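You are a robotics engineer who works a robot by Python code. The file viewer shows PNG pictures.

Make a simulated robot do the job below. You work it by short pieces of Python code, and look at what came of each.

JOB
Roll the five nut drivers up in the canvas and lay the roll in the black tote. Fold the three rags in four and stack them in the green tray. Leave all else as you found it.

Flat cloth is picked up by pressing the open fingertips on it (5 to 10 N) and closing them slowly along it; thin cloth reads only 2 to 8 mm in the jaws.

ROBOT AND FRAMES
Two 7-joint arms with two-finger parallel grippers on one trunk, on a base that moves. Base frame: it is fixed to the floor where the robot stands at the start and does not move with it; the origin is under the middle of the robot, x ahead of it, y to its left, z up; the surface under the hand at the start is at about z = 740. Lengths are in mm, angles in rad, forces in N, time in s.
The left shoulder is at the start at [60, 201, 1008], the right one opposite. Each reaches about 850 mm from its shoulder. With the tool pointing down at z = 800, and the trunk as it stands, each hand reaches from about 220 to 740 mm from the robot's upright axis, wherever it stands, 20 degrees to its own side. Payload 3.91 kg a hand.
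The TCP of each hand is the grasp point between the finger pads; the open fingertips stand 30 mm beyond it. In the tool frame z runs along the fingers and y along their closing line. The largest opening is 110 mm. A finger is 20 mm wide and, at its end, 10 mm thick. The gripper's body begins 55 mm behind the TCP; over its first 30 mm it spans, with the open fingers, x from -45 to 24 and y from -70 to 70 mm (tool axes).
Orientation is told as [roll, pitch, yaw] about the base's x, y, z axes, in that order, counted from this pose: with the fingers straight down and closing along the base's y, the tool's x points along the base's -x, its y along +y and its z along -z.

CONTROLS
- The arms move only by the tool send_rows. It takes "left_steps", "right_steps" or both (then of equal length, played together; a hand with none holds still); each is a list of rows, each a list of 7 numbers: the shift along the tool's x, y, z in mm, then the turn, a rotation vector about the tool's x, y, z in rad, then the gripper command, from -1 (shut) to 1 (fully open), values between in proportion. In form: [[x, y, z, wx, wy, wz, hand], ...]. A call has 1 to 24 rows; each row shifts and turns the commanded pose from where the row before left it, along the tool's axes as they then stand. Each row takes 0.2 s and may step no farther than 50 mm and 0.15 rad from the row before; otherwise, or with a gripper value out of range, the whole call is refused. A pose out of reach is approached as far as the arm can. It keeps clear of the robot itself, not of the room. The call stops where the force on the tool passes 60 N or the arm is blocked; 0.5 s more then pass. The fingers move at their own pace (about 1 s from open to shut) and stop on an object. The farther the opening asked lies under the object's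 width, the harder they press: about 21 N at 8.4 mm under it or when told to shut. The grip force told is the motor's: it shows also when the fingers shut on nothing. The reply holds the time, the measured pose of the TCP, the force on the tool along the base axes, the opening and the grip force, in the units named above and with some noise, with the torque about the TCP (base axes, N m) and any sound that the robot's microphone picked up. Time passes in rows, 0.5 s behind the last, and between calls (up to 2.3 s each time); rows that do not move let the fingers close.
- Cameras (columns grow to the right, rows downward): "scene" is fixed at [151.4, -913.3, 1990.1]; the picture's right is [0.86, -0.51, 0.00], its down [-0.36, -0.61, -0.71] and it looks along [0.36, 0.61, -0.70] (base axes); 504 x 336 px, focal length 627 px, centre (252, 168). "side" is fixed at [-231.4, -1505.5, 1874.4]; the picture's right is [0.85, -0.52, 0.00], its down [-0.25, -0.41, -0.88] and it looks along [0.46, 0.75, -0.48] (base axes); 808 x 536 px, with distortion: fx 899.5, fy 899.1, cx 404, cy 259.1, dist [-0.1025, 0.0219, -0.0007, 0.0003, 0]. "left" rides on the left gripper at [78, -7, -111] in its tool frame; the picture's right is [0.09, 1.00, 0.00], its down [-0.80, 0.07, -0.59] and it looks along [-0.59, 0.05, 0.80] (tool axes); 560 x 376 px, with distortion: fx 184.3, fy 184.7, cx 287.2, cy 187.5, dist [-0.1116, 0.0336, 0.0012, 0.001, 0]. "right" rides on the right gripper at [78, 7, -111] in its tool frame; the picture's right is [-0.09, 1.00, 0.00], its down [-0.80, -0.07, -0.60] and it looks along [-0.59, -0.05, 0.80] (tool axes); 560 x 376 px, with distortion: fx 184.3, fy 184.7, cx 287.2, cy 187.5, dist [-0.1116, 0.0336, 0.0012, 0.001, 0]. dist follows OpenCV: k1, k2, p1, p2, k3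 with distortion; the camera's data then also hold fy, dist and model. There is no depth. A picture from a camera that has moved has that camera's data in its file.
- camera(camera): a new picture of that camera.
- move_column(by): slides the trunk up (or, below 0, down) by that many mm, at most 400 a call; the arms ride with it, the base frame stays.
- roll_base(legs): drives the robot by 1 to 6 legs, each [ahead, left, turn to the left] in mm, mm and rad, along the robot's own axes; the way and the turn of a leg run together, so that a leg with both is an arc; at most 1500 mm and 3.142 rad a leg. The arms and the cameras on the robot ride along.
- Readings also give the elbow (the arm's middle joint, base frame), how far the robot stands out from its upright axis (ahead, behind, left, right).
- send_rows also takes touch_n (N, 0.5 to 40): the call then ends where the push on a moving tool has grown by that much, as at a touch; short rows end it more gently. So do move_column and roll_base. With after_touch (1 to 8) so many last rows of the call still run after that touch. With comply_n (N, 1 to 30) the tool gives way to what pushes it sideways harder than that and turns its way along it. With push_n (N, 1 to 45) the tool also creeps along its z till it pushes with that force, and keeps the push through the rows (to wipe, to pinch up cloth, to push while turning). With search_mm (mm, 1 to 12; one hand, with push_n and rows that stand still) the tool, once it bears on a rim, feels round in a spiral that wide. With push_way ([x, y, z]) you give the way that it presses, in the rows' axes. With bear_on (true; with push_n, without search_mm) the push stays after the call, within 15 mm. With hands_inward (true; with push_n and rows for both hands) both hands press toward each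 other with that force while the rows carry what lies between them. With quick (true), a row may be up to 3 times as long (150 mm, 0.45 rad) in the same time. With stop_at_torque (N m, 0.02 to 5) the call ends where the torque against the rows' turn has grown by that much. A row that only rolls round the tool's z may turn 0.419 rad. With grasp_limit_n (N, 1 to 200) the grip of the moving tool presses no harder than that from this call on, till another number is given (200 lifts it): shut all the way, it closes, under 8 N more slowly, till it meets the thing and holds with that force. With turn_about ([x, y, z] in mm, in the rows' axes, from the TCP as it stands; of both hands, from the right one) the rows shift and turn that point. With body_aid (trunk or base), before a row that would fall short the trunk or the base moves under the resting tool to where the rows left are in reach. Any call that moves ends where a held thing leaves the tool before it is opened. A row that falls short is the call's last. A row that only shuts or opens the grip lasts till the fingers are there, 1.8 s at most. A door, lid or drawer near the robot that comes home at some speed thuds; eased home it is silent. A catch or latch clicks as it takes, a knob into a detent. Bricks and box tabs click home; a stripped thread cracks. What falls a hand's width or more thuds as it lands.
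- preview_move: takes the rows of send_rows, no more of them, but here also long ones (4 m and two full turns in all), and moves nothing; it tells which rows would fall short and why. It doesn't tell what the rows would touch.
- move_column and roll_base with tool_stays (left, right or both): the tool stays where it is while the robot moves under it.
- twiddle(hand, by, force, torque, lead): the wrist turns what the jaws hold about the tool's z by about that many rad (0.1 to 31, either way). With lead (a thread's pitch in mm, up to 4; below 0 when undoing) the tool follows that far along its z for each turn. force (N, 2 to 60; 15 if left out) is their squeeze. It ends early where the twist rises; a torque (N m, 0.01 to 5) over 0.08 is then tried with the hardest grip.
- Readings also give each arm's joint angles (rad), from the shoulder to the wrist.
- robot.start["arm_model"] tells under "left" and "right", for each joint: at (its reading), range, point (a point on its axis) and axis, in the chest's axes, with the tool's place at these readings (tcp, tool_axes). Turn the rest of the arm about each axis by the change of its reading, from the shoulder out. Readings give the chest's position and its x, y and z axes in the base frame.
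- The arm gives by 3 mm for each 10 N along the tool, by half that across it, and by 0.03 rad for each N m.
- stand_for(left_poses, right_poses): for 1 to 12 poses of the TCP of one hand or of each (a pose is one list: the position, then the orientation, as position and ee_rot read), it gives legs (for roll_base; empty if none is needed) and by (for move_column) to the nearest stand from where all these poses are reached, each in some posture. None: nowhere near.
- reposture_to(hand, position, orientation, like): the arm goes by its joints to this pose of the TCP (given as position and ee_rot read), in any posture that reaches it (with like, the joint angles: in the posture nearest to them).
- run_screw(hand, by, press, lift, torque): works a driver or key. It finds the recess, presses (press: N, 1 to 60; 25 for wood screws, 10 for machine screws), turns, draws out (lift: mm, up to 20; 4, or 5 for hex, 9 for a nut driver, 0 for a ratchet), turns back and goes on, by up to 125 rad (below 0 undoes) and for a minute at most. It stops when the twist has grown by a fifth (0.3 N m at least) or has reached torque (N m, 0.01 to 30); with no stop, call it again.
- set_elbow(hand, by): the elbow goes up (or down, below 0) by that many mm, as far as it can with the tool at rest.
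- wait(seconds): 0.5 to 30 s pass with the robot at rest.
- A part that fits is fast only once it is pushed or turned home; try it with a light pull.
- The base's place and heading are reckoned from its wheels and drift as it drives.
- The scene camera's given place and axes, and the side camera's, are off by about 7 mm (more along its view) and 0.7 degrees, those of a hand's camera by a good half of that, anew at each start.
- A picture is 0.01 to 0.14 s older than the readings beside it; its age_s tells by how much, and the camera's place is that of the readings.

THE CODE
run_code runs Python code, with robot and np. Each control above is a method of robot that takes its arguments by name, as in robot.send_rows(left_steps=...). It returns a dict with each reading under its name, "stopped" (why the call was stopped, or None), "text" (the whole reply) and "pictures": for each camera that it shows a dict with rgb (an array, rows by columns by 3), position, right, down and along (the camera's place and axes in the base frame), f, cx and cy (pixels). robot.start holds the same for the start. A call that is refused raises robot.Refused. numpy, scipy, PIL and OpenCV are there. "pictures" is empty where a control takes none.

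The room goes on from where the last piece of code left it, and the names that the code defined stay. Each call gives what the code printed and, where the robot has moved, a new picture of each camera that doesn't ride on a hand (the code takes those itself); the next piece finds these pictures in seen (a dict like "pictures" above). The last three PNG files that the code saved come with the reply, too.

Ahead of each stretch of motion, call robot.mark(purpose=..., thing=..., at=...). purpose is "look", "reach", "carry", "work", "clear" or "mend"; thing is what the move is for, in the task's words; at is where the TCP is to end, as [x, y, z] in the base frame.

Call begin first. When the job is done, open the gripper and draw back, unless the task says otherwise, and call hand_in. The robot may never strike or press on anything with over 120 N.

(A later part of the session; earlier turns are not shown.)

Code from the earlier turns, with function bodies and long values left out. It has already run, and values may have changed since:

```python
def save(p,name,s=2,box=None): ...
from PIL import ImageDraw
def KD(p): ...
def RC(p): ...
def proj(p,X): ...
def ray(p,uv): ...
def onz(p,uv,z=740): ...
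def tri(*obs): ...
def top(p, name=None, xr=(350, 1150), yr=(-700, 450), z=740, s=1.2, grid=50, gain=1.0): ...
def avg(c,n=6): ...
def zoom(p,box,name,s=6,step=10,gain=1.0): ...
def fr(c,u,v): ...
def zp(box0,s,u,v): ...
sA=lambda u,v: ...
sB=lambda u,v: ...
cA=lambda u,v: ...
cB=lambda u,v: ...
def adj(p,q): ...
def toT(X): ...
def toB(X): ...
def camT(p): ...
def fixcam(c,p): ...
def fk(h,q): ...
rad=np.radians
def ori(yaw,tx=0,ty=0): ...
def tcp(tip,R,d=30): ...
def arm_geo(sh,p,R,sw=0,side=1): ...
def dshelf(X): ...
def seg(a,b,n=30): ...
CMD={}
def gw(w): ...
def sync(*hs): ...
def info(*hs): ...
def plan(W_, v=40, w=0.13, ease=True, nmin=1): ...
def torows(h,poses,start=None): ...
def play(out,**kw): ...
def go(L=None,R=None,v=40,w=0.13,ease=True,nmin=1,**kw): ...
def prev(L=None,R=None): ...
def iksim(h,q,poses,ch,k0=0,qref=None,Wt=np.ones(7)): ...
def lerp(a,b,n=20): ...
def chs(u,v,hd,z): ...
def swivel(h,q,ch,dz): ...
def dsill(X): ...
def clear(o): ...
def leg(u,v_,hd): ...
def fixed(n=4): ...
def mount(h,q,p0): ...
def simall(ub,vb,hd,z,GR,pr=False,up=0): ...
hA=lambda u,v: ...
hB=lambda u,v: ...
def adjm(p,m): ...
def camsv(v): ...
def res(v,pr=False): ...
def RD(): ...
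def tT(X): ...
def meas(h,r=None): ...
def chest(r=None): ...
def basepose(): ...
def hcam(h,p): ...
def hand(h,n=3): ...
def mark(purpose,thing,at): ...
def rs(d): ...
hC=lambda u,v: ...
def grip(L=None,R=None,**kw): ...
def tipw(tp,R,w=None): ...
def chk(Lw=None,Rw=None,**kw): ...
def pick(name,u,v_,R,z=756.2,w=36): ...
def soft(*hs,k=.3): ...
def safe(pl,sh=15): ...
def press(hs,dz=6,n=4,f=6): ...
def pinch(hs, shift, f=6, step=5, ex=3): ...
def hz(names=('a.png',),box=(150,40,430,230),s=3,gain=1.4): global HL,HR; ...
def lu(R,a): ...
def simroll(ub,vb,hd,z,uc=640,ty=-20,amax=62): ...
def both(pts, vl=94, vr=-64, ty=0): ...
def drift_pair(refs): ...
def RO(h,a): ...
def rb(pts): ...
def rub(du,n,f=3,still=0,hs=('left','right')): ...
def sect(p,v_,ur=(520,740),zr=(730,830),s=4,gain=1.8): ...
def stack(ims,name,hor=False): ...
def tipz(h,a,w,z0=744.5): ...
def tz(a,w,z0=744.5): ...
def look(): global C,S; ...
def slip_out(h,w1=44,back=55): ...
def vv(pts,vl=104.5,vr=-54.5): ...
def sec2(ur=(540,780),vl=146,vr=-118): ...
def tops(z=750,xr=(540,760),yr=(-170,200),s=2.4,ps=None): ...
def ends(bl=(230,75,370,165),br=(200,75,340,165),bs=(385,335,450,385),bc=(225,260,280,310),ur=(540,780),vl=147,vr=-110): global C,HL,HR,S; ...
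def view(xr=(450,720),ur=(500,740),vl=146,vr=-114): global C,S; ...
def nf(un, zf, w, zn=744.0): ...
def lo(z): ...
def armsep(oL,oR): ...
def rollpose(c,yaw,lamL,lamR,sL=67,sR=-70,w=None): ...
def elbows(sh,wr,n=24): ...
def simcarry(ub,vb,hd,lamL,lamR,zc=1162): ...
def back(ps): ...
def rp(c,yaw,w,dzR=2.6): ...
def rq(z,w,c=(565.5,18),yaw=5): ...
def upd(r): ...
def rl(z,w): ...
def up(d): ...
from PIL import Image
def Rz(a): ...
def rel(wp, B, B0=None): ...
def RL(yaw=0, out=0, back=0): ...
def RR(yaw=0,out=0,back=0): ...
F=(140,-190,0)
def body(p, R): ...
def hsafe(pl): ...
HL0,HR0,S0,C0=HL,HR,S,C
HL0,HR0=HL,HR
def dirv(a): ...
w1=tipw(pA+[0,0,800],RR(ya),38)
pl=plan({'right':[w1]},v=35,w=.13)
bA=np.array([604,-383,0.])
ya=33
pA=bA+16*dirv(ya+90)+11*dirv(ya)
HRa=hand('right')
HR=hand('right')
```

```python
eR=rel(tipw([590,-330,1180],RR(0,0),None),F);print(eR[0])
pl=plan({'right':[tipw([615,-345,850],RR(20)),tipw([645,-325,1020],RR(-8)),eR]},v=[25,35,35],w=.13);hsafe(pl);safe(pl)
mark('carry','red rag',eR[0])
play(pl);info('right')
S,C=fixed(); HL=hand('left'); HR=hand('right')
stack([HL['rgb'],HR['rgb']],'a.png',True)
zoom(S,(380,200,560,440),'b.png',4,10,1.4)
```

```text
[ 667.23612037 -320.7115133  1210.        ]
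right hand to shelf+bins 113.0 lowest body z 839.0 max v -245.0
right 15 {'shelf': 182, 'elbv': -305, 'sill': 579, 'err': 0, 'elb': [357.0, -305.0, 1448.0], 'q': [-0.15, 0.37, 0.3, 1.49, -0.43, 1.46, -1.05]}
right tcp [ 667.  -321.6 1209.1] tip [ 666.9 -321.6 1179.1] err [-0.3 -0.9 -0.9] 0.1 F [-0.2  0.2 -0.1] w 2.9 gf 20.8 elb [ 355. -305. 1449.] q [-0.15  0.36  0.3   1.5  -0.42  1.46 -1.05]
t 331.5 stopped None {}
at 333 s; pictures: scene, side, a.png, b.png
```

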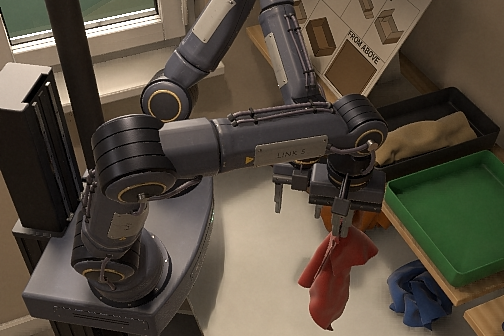

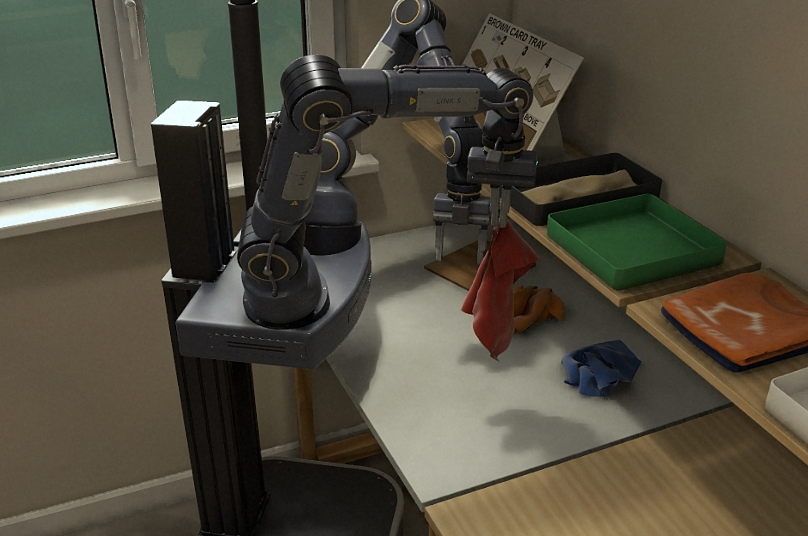

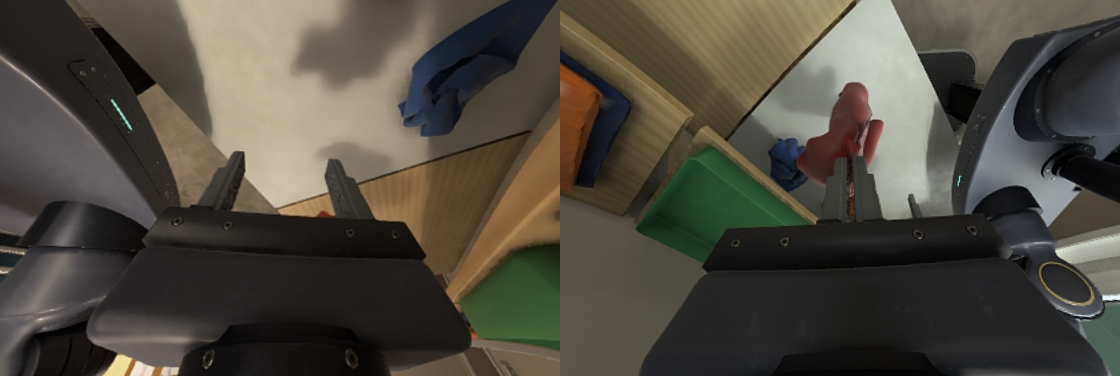

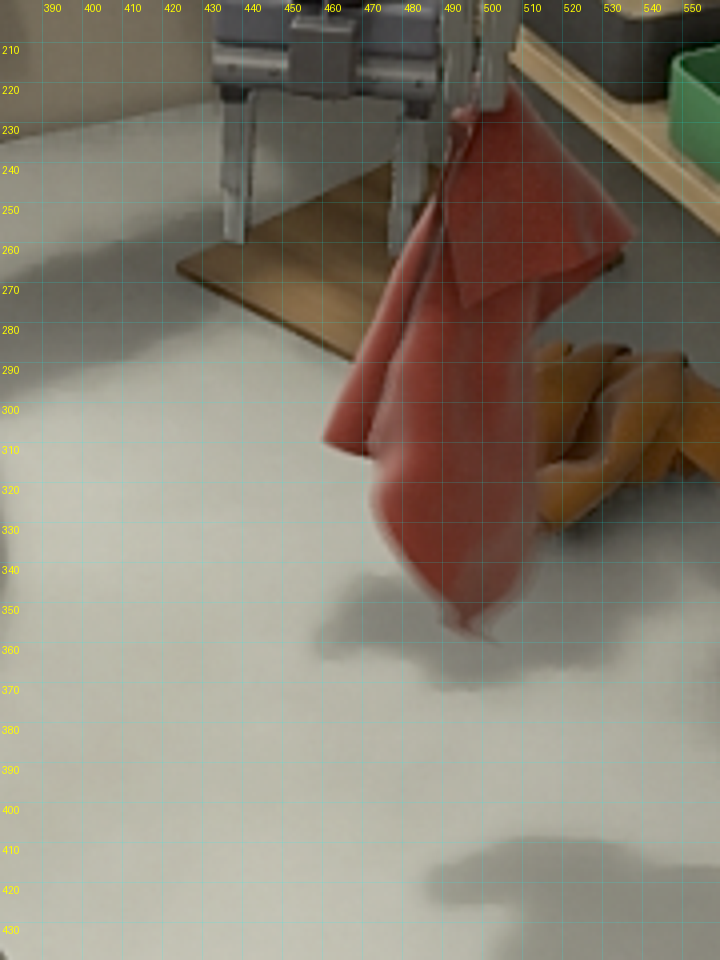

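```python
S,C=fixed(8); HR=hand('right',8)
zoom(S,(445,205,555,375),'a.png',6,10,1.6)
zoom(C,(285,205,395,336),'b.png',7,10,1.6)
zoom(HR,(225,70,340,230),'c.png',6,10,1.5)
```

```text
at 334 s; pictures: a.png, b.png, c.png
```

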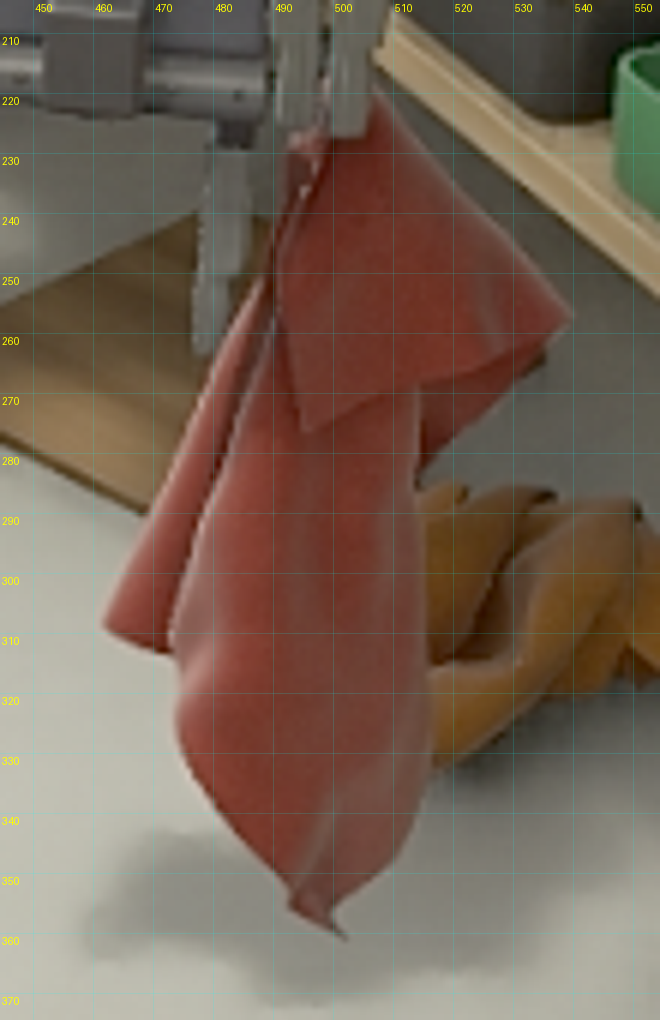

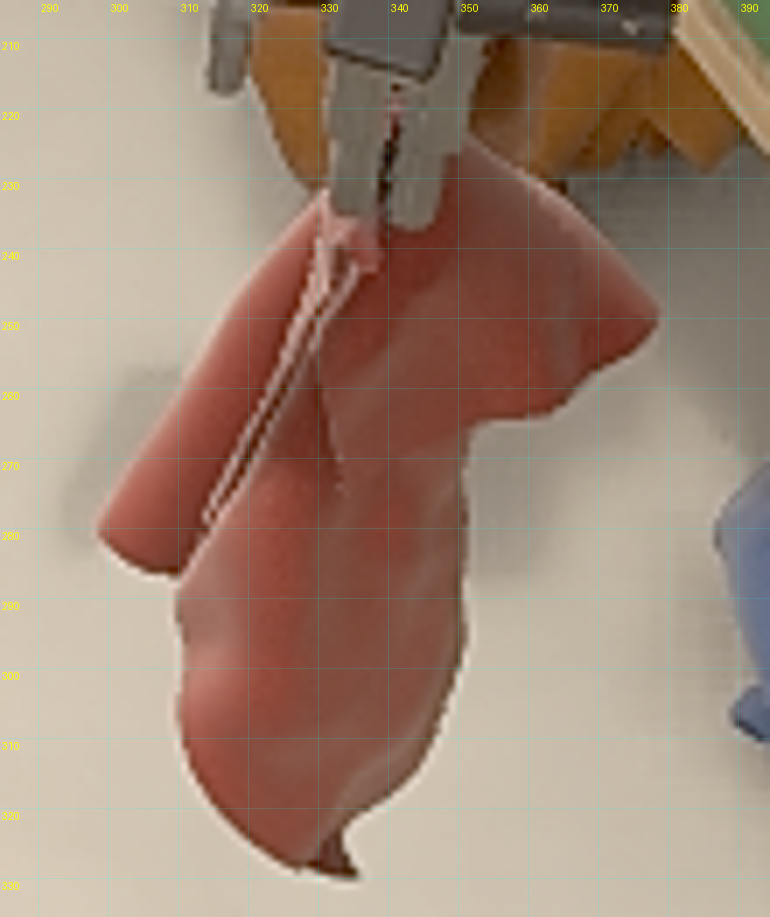

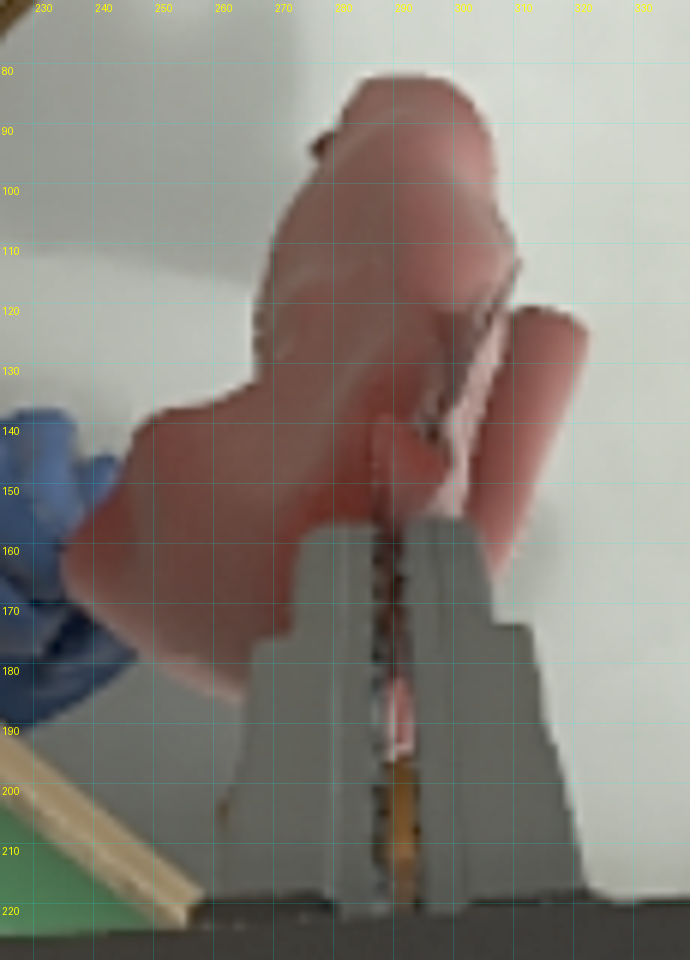

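```python
for nm,a,b in (('bottom',(502.3,361),(335.5,330)),('D',(495,276),(333.5,275)),('right tip',(540,257),(379,250)),('left cone',(462,309),(298.5,281)),('E?',(473,312),(310,286)),('b2',(492.5,355.5),(327,329))):
    X,e=tri((S,a),(C,b));print(nm,X.round(),e,proj(HR,X[None]).round(),np.linalg.norm(X-tipz('right') if False else X-(CMD['right'][0]+30*CMD['right'][1][:,2])).round())
```

```text
bottom [ 675. -353.  907.] [0.8, 0.8] [[276.  92.]] 275.0
D [ 656. -345. 1088.] [0.2, 0.2] [[285. 110.]] 95.0
right tip [ 751. -337. 1101.] [0.2, 0.2] [[233. 164.]] 116.0
left cone [ 633. -268.  982.] [0.8, 0.8] [[322. 123.]] 208.0
E? [ 647. -287.  983.] [0.1, 0.1] [[309. 119.]] 201.0
b2 [ 654. -354.  926.] [0.4, 0.4] [[284.  86.]] 256.0
at 334 s; pictures: none, as the robot has not moved
```

```python
mark('carry','red rag',[590,-330,1210])
upd(robot.roll_base(legs=[leg(*F)]));sync();info();print(basepose())
S,C=fixed(); HL=hand('left'); HR=hand('right')
stack([HL['rgb'],HR['rgb']],'a.png',True)
tops(740,(440,900),(-500,-100),1.2)
```

```text
left tcp [ 505.9 -133.5 1024.1] tip [ 505.8 -139.3  994.7] err [0. 0. 0.] 0.0 F [-0.1 -0.3  0.4] w 71.5 gf 0.1 elb [ 376.  122. 1412.] q [ 0.08  0.55  0.58  2.08 -0.64  0.77 -0.64]
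right tcp [ 590.8 -331.7 1208.4] tip [ 590.8 -331.7 1178.4] err [0. 0. 0.] 0.0 F [-0.1 -0.   0. ] w 2.9 gf 20.9 elb [ 319. -486. 1449.] q [-0.15  0.36  0.3   1.5  -0.42  1.46 -1.05]
t 336.6 stopped None {}
(np.float64(142.60298413806322), np.float64(-191.74338642127378), np.float64(-0.06262152463966085))
at 338 s; pictures: scene, side, a.png, b.png
```

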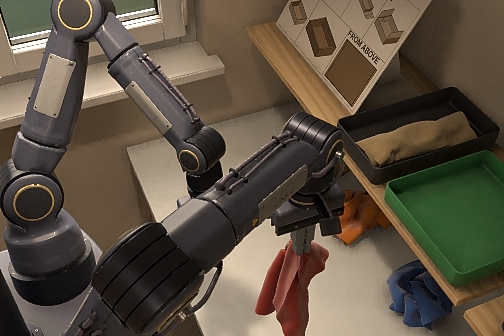

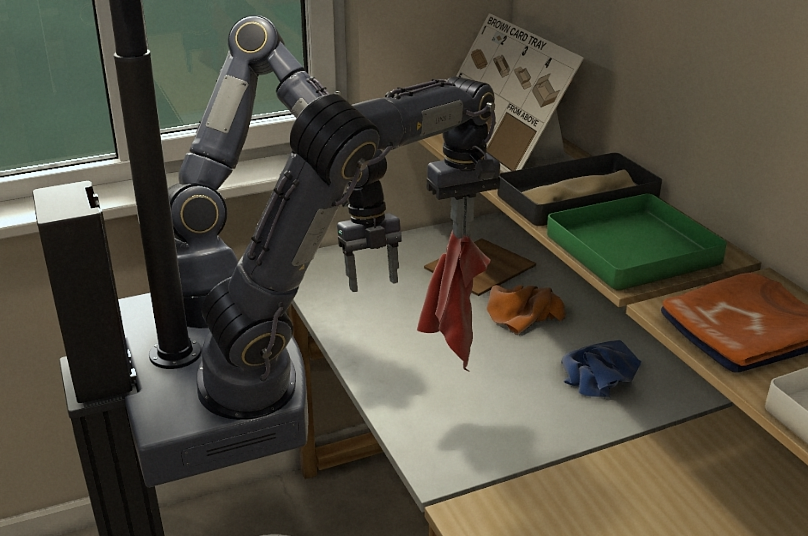

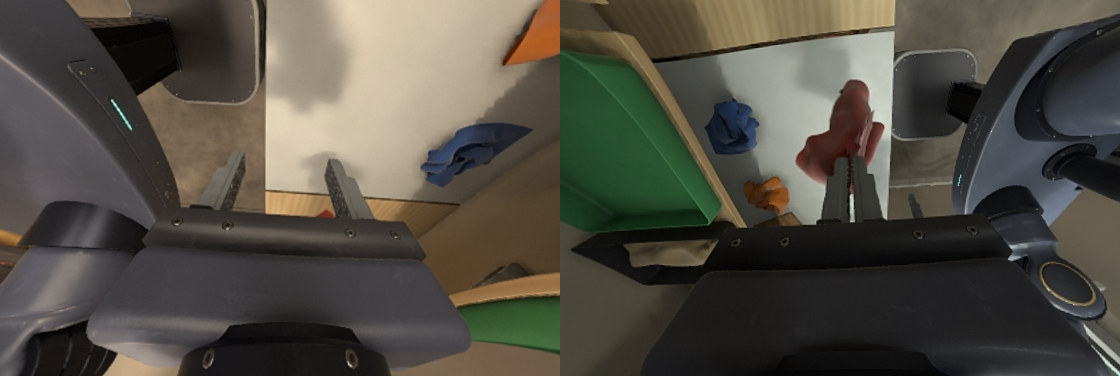

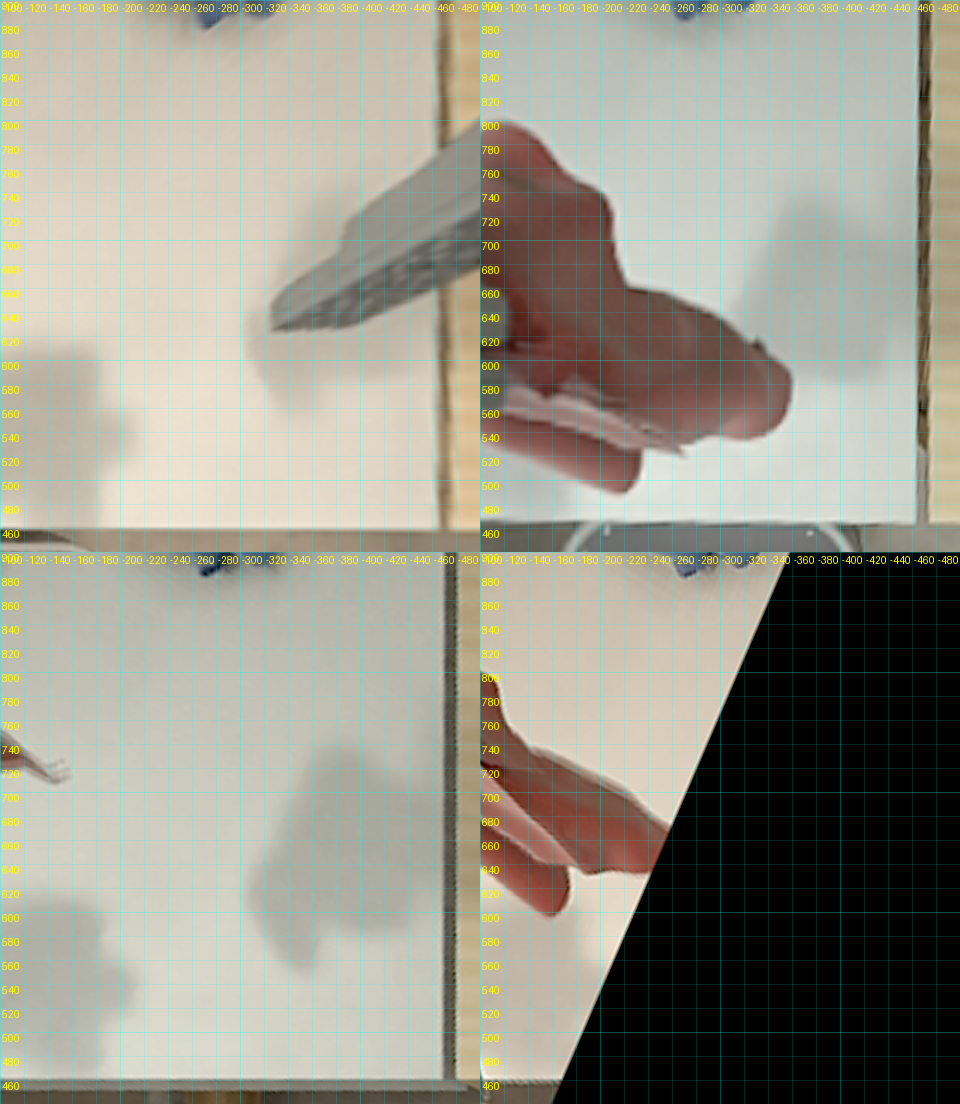

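```python
w=[tipw([560,-175,965],RL(0,50),70),tipw([585,-200,940],RL(0,85),70)]
pl=plan({'left':w},v=40,w=.13);hsafe(pl);safe(pl);r=prev(w)
for yw in (0,20,35):
    w2=[w[0],tipw([585,-200,940],RL(yw,85),70),tipw([610,-350,915],RL(yw,100),70)]
    p2=plan({'left':w2},v=40,w=.13);safe(p2)
```

```text
left hand to shelf+bins 188.0 lowest body z 851.0 max v 50.0
left 11 {'shelf': 218, 'elbv': 277, 'sill': 116, 'err': 0, 'elb': [382.0, 264.0, 1017.0], 'q': [1.0, 1.67, 1.11, 1.71, -0.35, 0.72, -1.75]}
every row is in reach
left 16 {'shelf': 220, 'elbv': 279, 'sill': 115, 'err': 15, 'elb': [429.0, 136.0, 931.0], 'q': [0.7, 2.06, 1.2, 1.36, -0.26, 0.72, -2.01]}
Traceback (most recent call last):
  File "code134", line 5, in <module>
    p2=plan({'left':w2},v=40,w=.13);safe(p2)
                                    ~~~~^^^^
  File "code30", line 8, in safe
    assert c['shelf']>sh and c['sill']>15 and c['err']<3,'unsafe'
           ^^^^^^^^^^^^^^^^^^^^^^^^^^^^^^^^^^^^^^^^^^^^^
AssertionError: unsafe
at 339 s; pictures: scene, side
```

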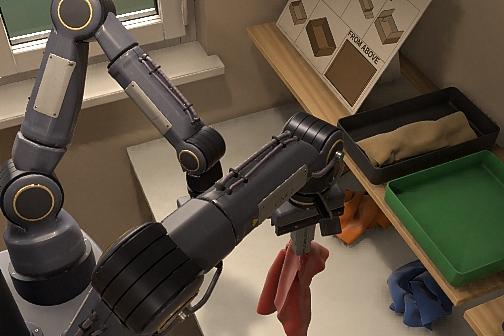

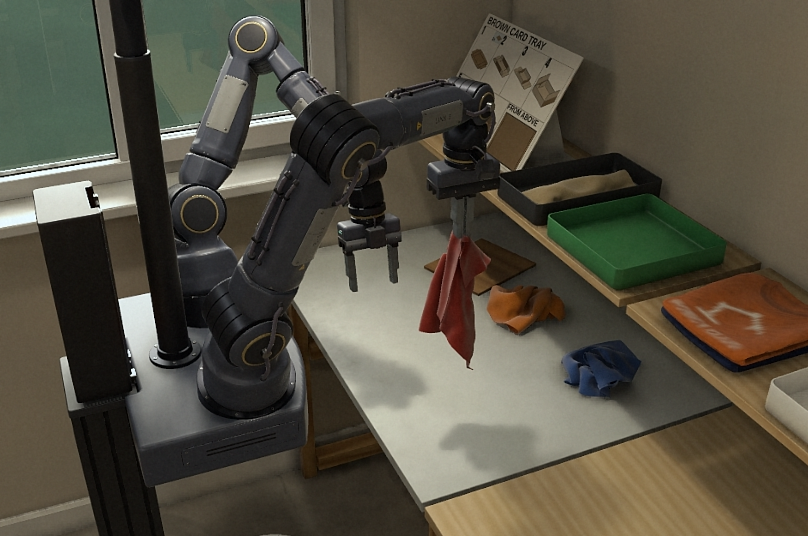

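```python
wl=[tipw([550,-125,1010],RL(5,45),70),tipw([565,-130,1045],RL(10,85),70)]
wr=[tipw([590,-310,1225],RR(0,0)),tipw([590,-280,1280],RR(0,0))]
pl=plan({'left':wl,'right':wr},v=30,w=.13);hsafe(pl);safe(pl);r=prev(wl,wr)
assert 'every row' in r['text']
mark('reach','red rag',wl[-1][0])
play(pl);info()
S,C=fixed(); HL=hand('left',2); HR=hand('right')
zoom(HL,(170,20,400,230),'a.png',5,10,1.5)
```

```text
left hand to shelf+bins 214.0 lowest body z 956.0 max v 117.0
right hand to shelf+bins 201.0 lowest body z 1268.0 max v -225.0
hand-hand 163.0
left 12 {'shelf': 269, 'elbv': 326, 'sill': 105, 'err': 0, 'elb': [314.0, 326.0, 1110.0], 'q': [1.23, 1.35, 1.24, 2.03, -0.13, 0.58, -1.7]}
right 12 {'shelf': 391, 'elbv': -454, 'sill': 805, 'err': 0, 'elb': [340.0, -454.0, 1448.0], 'q': [-0.33, 0.45, 0.34, 1.14, -0.43, 1.79, -0.96]}
every row is in reach
left tcp [ 558.9 -101.1 1047.2] tip [ 564.  -130.5 1044.6] err [-0.9 -0.5 -0.4] 0.2 F [ 0.2 -0.2  1.1] w 71.5 gf 0.1 elb [ 312.  326. 1108.] q [ 1.23  1.35  1.24  2.04 -0.14  0.57 -1.69]
right tcp [ 589.4 -280.3 1309.3] tip [ 589.4 -280.3 1279.3] err [-0.6 -0.3 -0.7] 0.2 F [ 0.   0.  -0.1] w 2.9 gf 20.6 elb [ 336. -455. 1449.] q [-0.33  0.44  0.34  1.15 -0.43  1.78 -0.97]
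t 342.7 stopped None {}
at 344 s; pictures: scene, side, a.png
```

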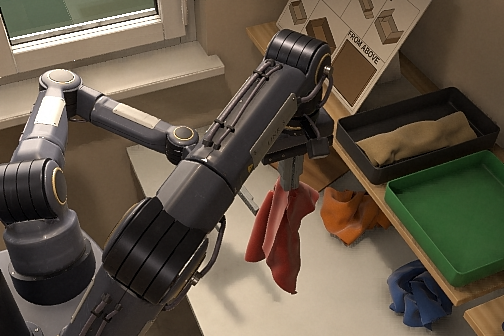

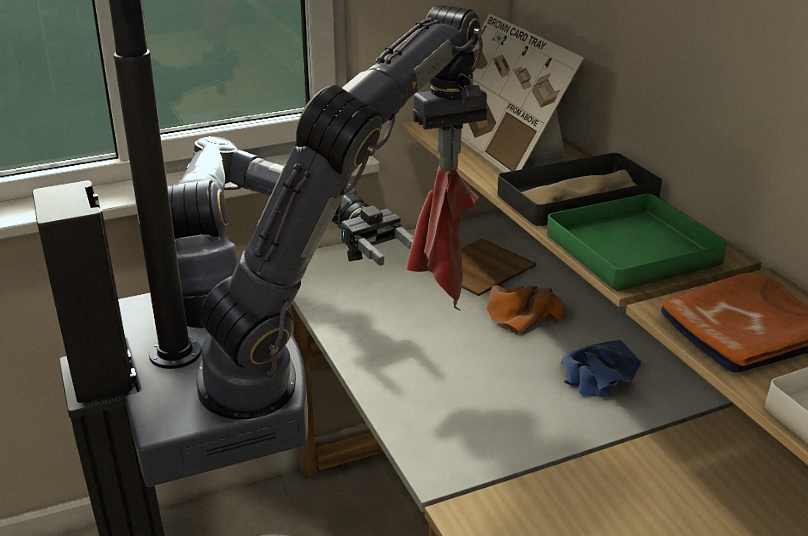

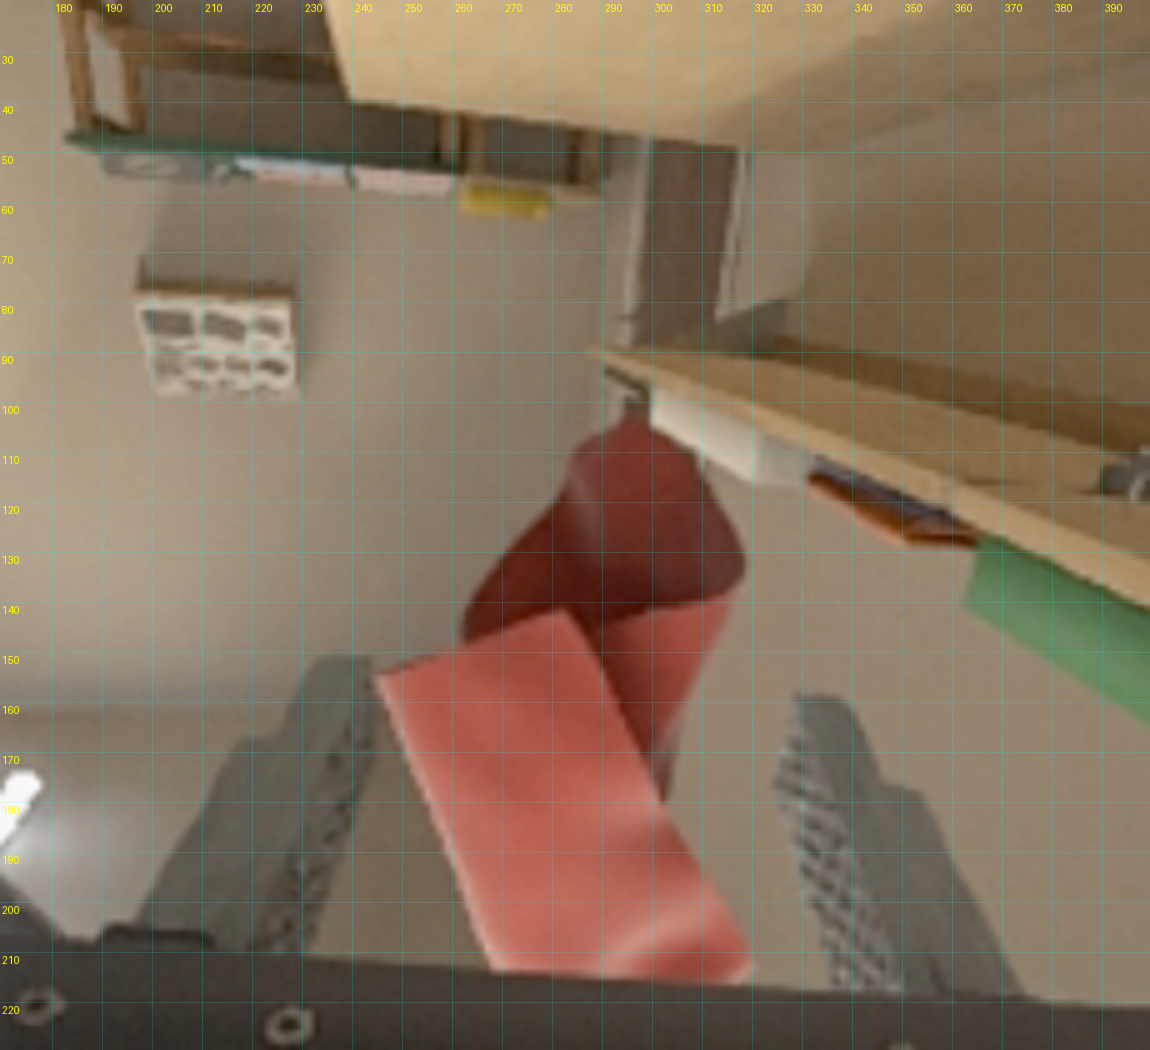

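```python
def zr(p,box,name,s=6,step=10,gain=1.0):
    # zoom, turned upright, with true pixel numbers
    x0,y0,x1,y1=box;im=(255*(p['rgb'][y0:y1,x0:x1]/255.)**(1/gain)).astype(np.uint8)
    I=Image.fromarray(im).resize(((x1-x0)*s,(y1-y0)*s),Image.BICUBIC).rotate(180);d=ImageDraw.Draw(I,'RGBA');W_,H=I.size
    for x in range(-(-x0//step)*step,x1,step):
        X=W_-(x-x0+.5)*s;d.line([(X,0),(X,H)],fill=(0,255,255,45));d.text((X+2,2),str(x),fill=(255,255,0,255))
    for y in range(-(-y0//step)*step,y1,step):
        Y=H-(y-y0+.5)*s;d.line([(0,Y),(W_,Y)],fill=(0,255,255,45));d.text((2,Y+1),str(y),fill=(255,255,0,255))
    I.save(name)
S,C=fixed(6); HL=hand('left',6); HR=hand('right')
zr(HL,(230,85,340,220),'a.png',7,10,1.7)
zoom(S,(395,160,495,320),'b.png',6,10,1.6)
zoom(C,(235,170,330,305),'c.png',7,10,1.6)
```

```text
at 344 s; pictures: a.png, b.png, c.png
```

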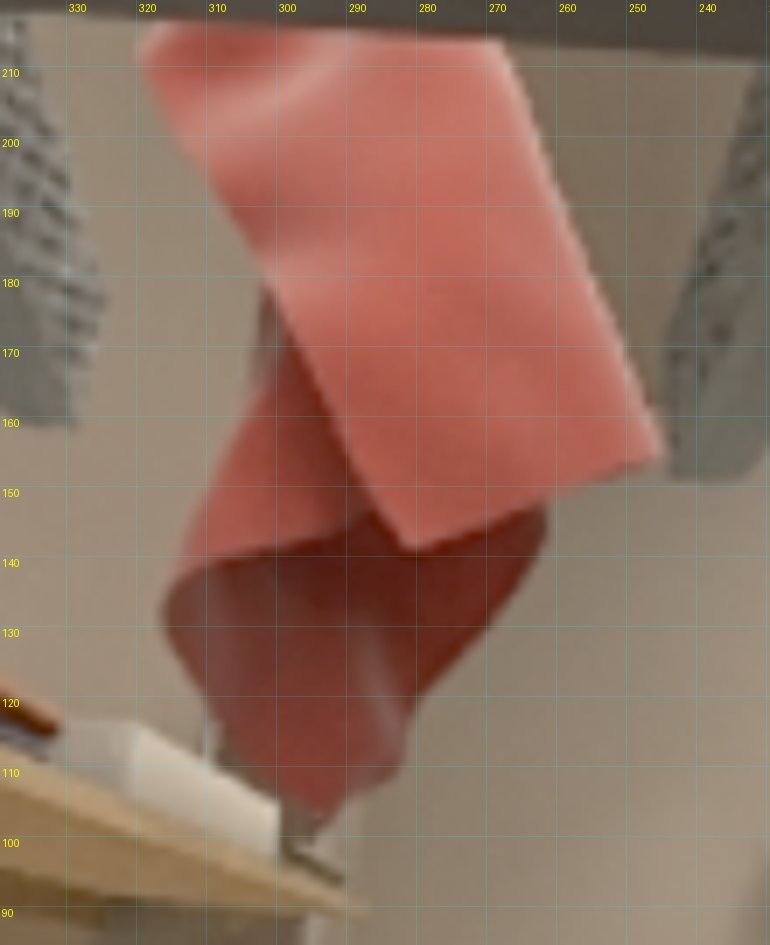

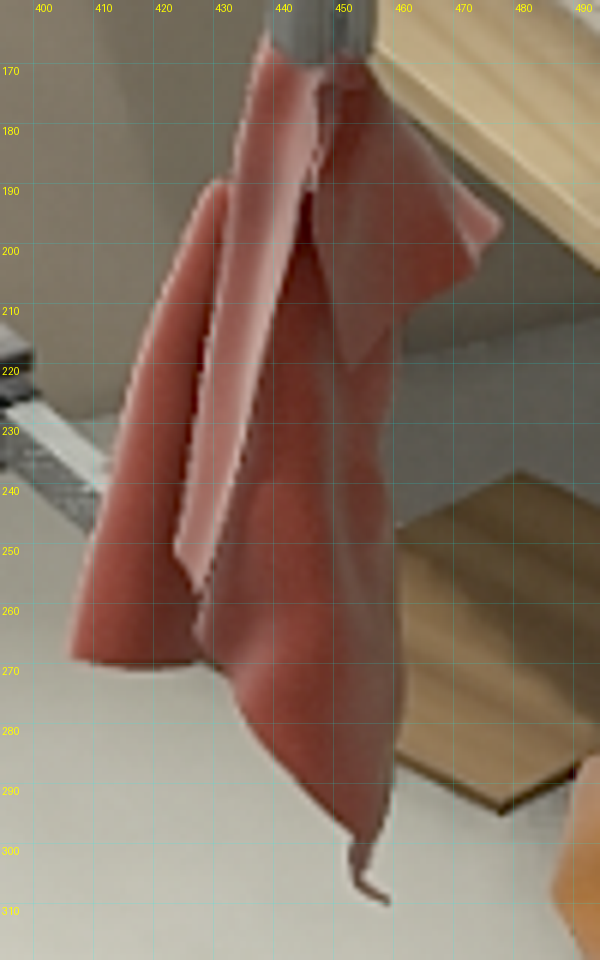

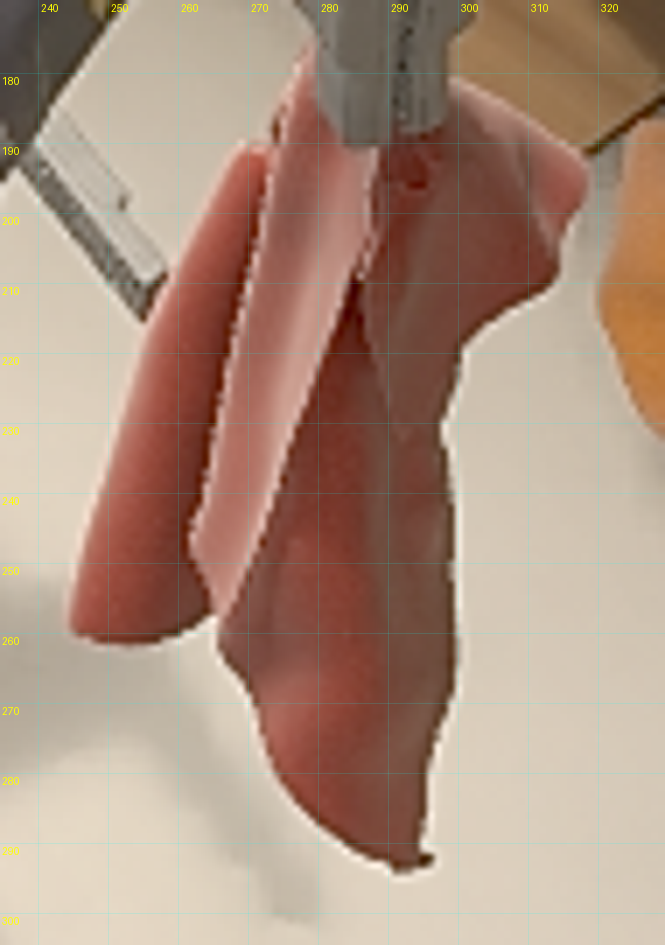

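```python
for nm,a,b,c_ in (('cone',(407,269),(244.5,259),(245,154)),('bottom',(459,310),(296,292),(296,99))):
    print(nm,tri((S,a),(C,b),(HL,c_)))
wl=[tipw([560,-160,1060],RL(5,85),50)]
wr=[tipw([610,-280,1280],RR(80,0))]
pl=plan({'left':wl,'right':wr},v=30,w=.12);hsafe(pl);safe(pl);r=prev(wl,wr)
assert 'every row' in r['text']
mark('reach','red rag',wl[-1][0])
play(pl);info()
S,C=fixed(6); HL=hand('left',4)
zr(HL,(220,70,350,220),'a.png',7,10,1.7)
zoom(S,(400,160,510,320),'b.png',6,10,1.6)
zoom(C,(245,170,345,305),'c.png',7,10,1.6)
```

```text
cone (array([ 528.4, -250. , 1083.8]), [2.2, 1.4, 1.4])
bottom (array([ 608.7, -303.4, 1007.5]), [0.8, 0.6, 0.3])
left hand to shelf+bins 214.0 lowest body z 957.0 max v 114.0
right hand to shelf+bins 252.0 lowest body z 1365.0 max v -197.0
hand-hand 223.0
left 13 {'shelf': 257, 'elbv': 327, 'sill': 103, 'err': 0, 'elb': [346.0, 315.0, 1117.0], 'q': [1.12, 1.34, 1.25, 2.01, -0.13, 0.59, -1.65]}
right 13 {'shelf': 465, 'elbv': -453, 'sill': 804, 'err': 0, 'elb': [370.0, -461.0, 1430.0], 'q': [-0.2, 0.54, 0.58, 1.05, -0.56, 1.84, -2.32]}
every row is in reach
left tcp [ 557.2 -130.9 1062.9] tip [ 559.7 -160.6 1060.3] err [-0.2 -0.6  0.3] 0.3 F [-0.1 -0.3  1.2] w 50.6 gf 0.0 elb [ 344.  313. 1117.] q [ 1.12  1.34  1.25  2.01 -0.13  0.59 -1.65]
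right tcp [ 609.9 -279.9 1309.7] tip [ 610.  -280.  1279.7] err [-0.1  0.1 -0.3] 0.4 F [-0.1  0.2  0. ] w 2.9 gf 21.0 elb [ 367. -463. 1432.] q [-0.2   0.52  0.57  1.06 -0.56  1.84 -2.32]
t 347.1 stopped None {}
at 349 s; pictures: scene, side, a.png, b.png, c.png
```

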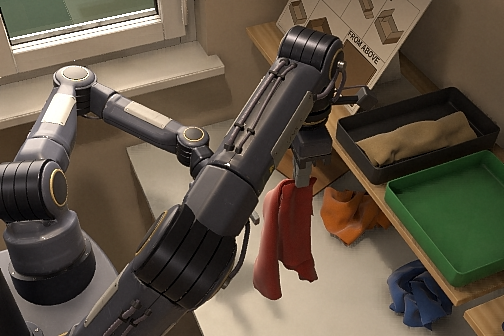

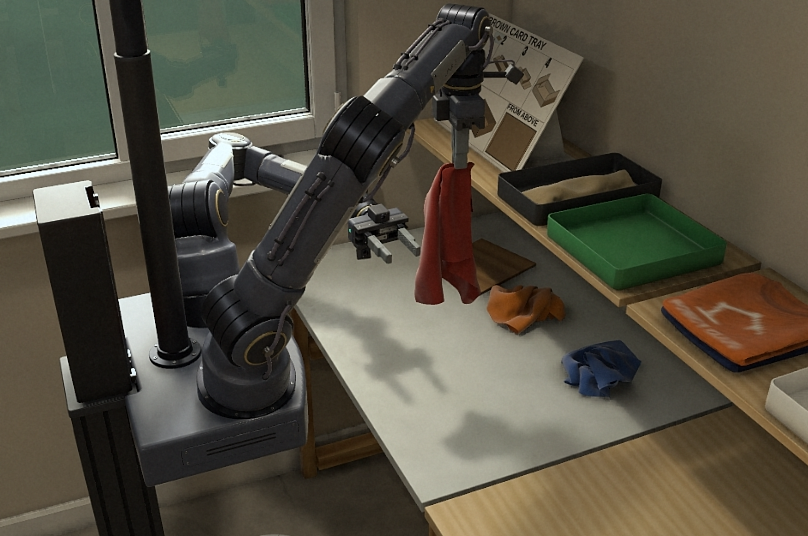

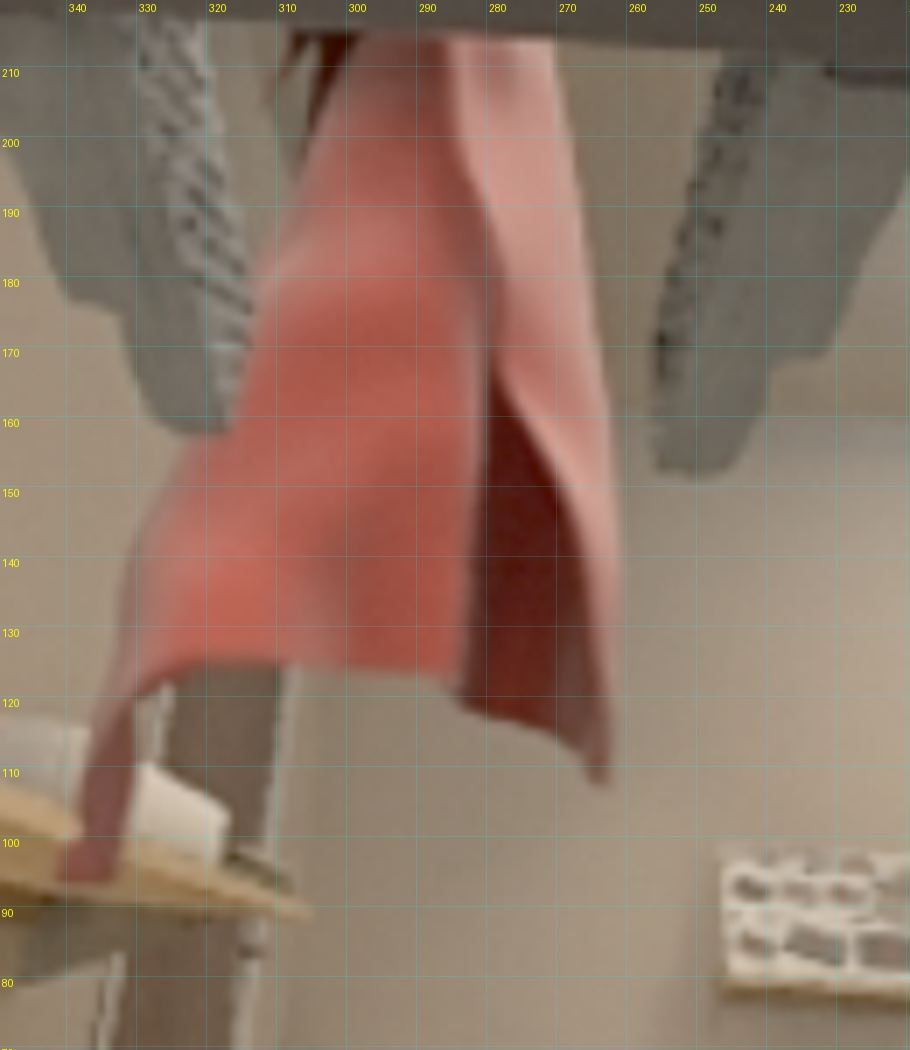

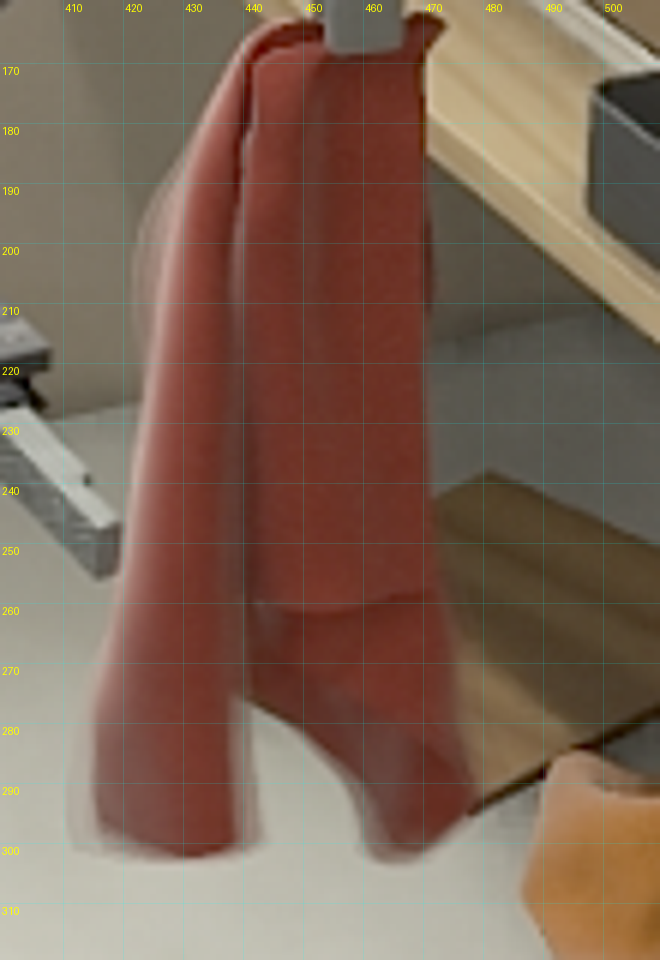

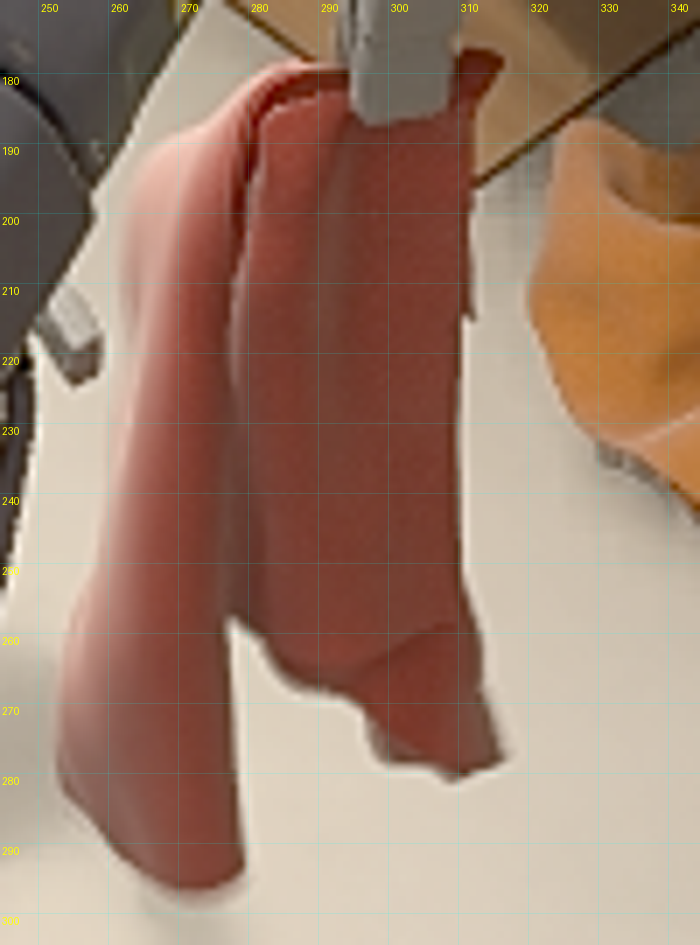

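```python
def mask_c(p,col):
    a=p['rgb'].astype(float);r_,g_,b_=a[...,0],a[...,1],a[...,2]
    return {'red':(r_>1.45*g_)&(r_>1.45*b_)&(r_>35)}[col]
for i in range(8):
    p=fixcam('side',avg('side',1));m=mask_c(p,'red');ys,xs=np.nonzero(m[285:305,400:450]);print(xs.min()+400,xs.max()+400,end=' | ')
S,C=fixed(3); HL=hand('left',3)
zr(HL,(230,70,350,220),'a.png',7,10,1.7)
zoom(S,(400,230,490,320),'b.png',9,10,1.6)
zoom(C,(240,230,330,305),'c.png',9,10,1.6)
```

```text
416 443 | 416 443 | 416 443 | 416 443 | 416 443 | 416 443 | 416 443 | 416 443 |
at 350 s; pictures: a.png, b.png, c.png
```

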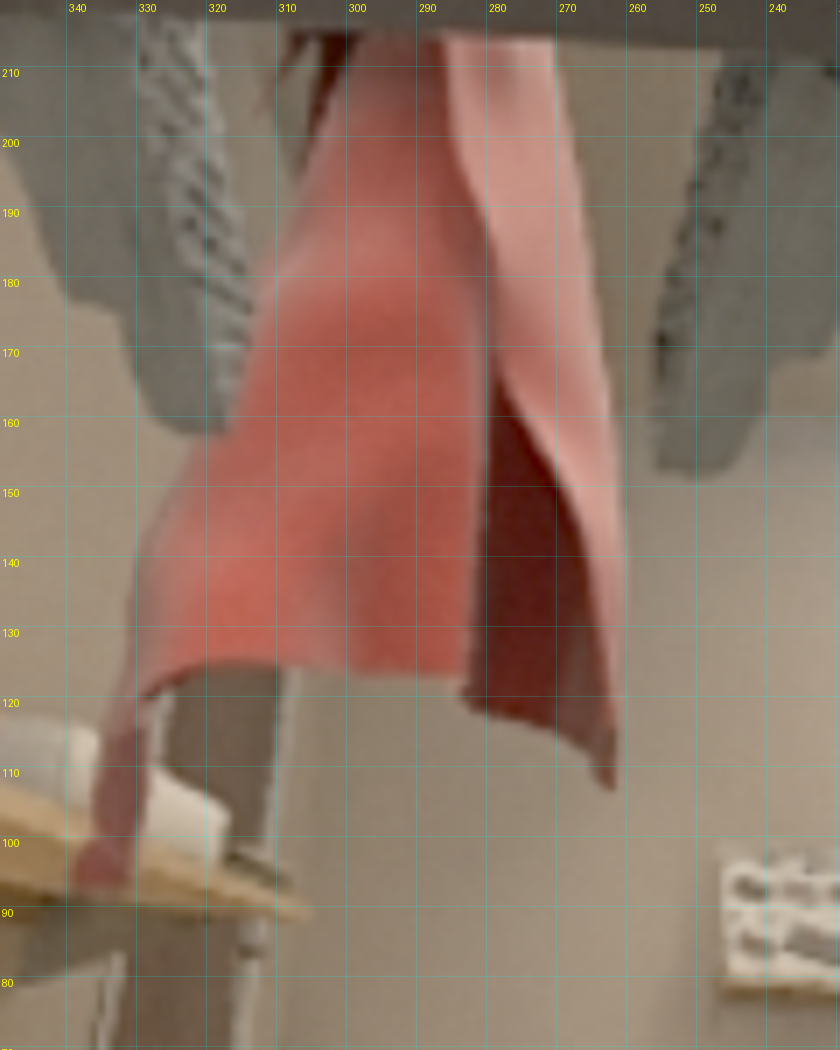

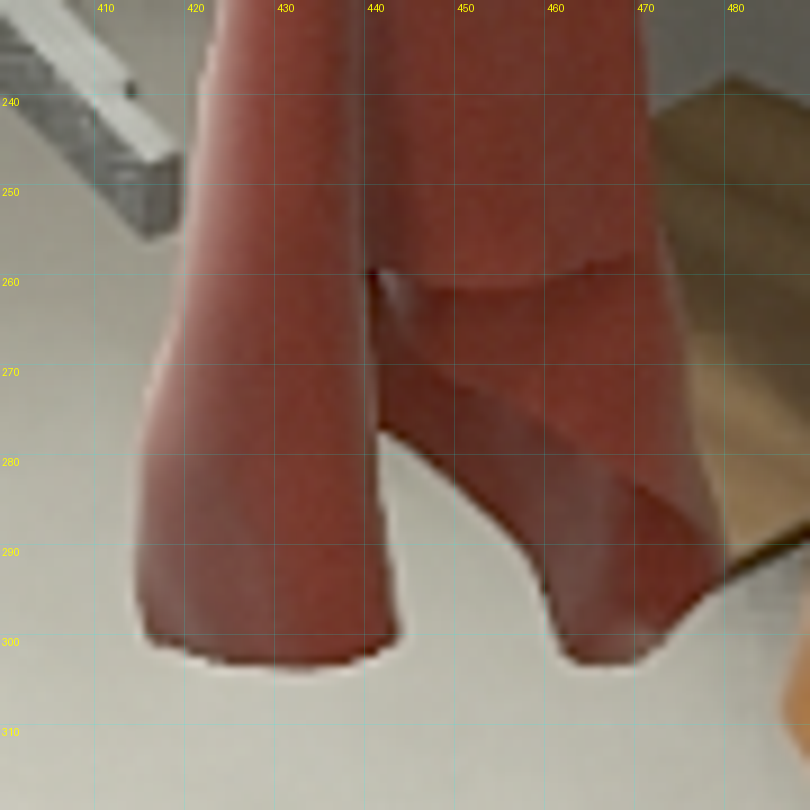

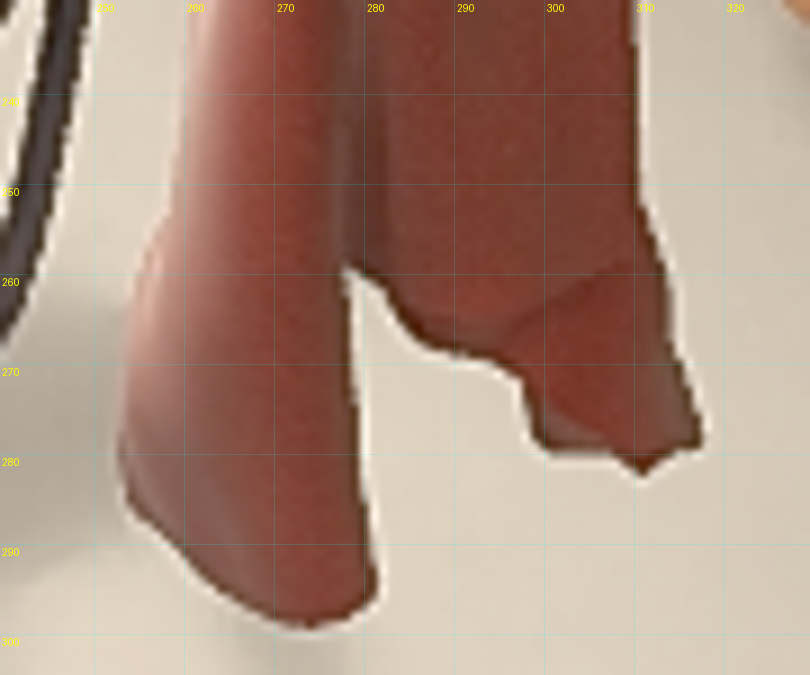

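```python
Gc,e=tri((S,(416,300)),(C,(253.5,285)),(HL,(262.3,106.5)));print(Gc,e)
print(tri((S,(428,303.7)),(C,(268,298)),(HL,(268,114))))
print(tri((S,(443.5,300)),(C,(281.5,295)),(HL,(283,119))))
def match(p1,uv,p2,pts):
    # nearest crossing of a pixel's ray with a polyline in another picture
    pts=np.array(pts,float);best=None
    for a,b in zip(pts[:-1],pts[1:]):
        for t in np.linspace(0,1,21):
            X,e=tri((p1,uv),(p2,a+(b-a)*t))
            if best is None or e[0]<best[1][0]:best=(X,e)
    return best[0].round(1),best[1]
edgeS=[(416,300),(414.6,292),(415.5,278),(419.5,262),(421,245)]
for uv in ((264.5,116),(264.5,130),(266,142),(270,152)):print(uv,match(HL,uv,S,edgeS))
```

```text
[ 536.3 -272.9 1030. ] [1.7, 1.2, 0.7]
(array([ 542.9, -316.9, 1046.2]), [2.2, 1.1, 1.3])
(array([ 567.1, -325.4, 1053.2]), [2.0, 0.8, 2.3])
(264.5, 116) (array([ 539. , -264.7, 1040.7]), [0.2, 0.2])
(264.5, 130) (array([ 539.8, -265. , 1059.4]), [0.1, 0.1])
(266, 142) (array([ 542.3, -264.7, 1075.7]), [0.2, 0.2])
(270, 152) (array([ 548.3, -259.7, 1088.1]), [0.3, 0.3])
at 350 s; pictures: none, as the robot has not moved
```

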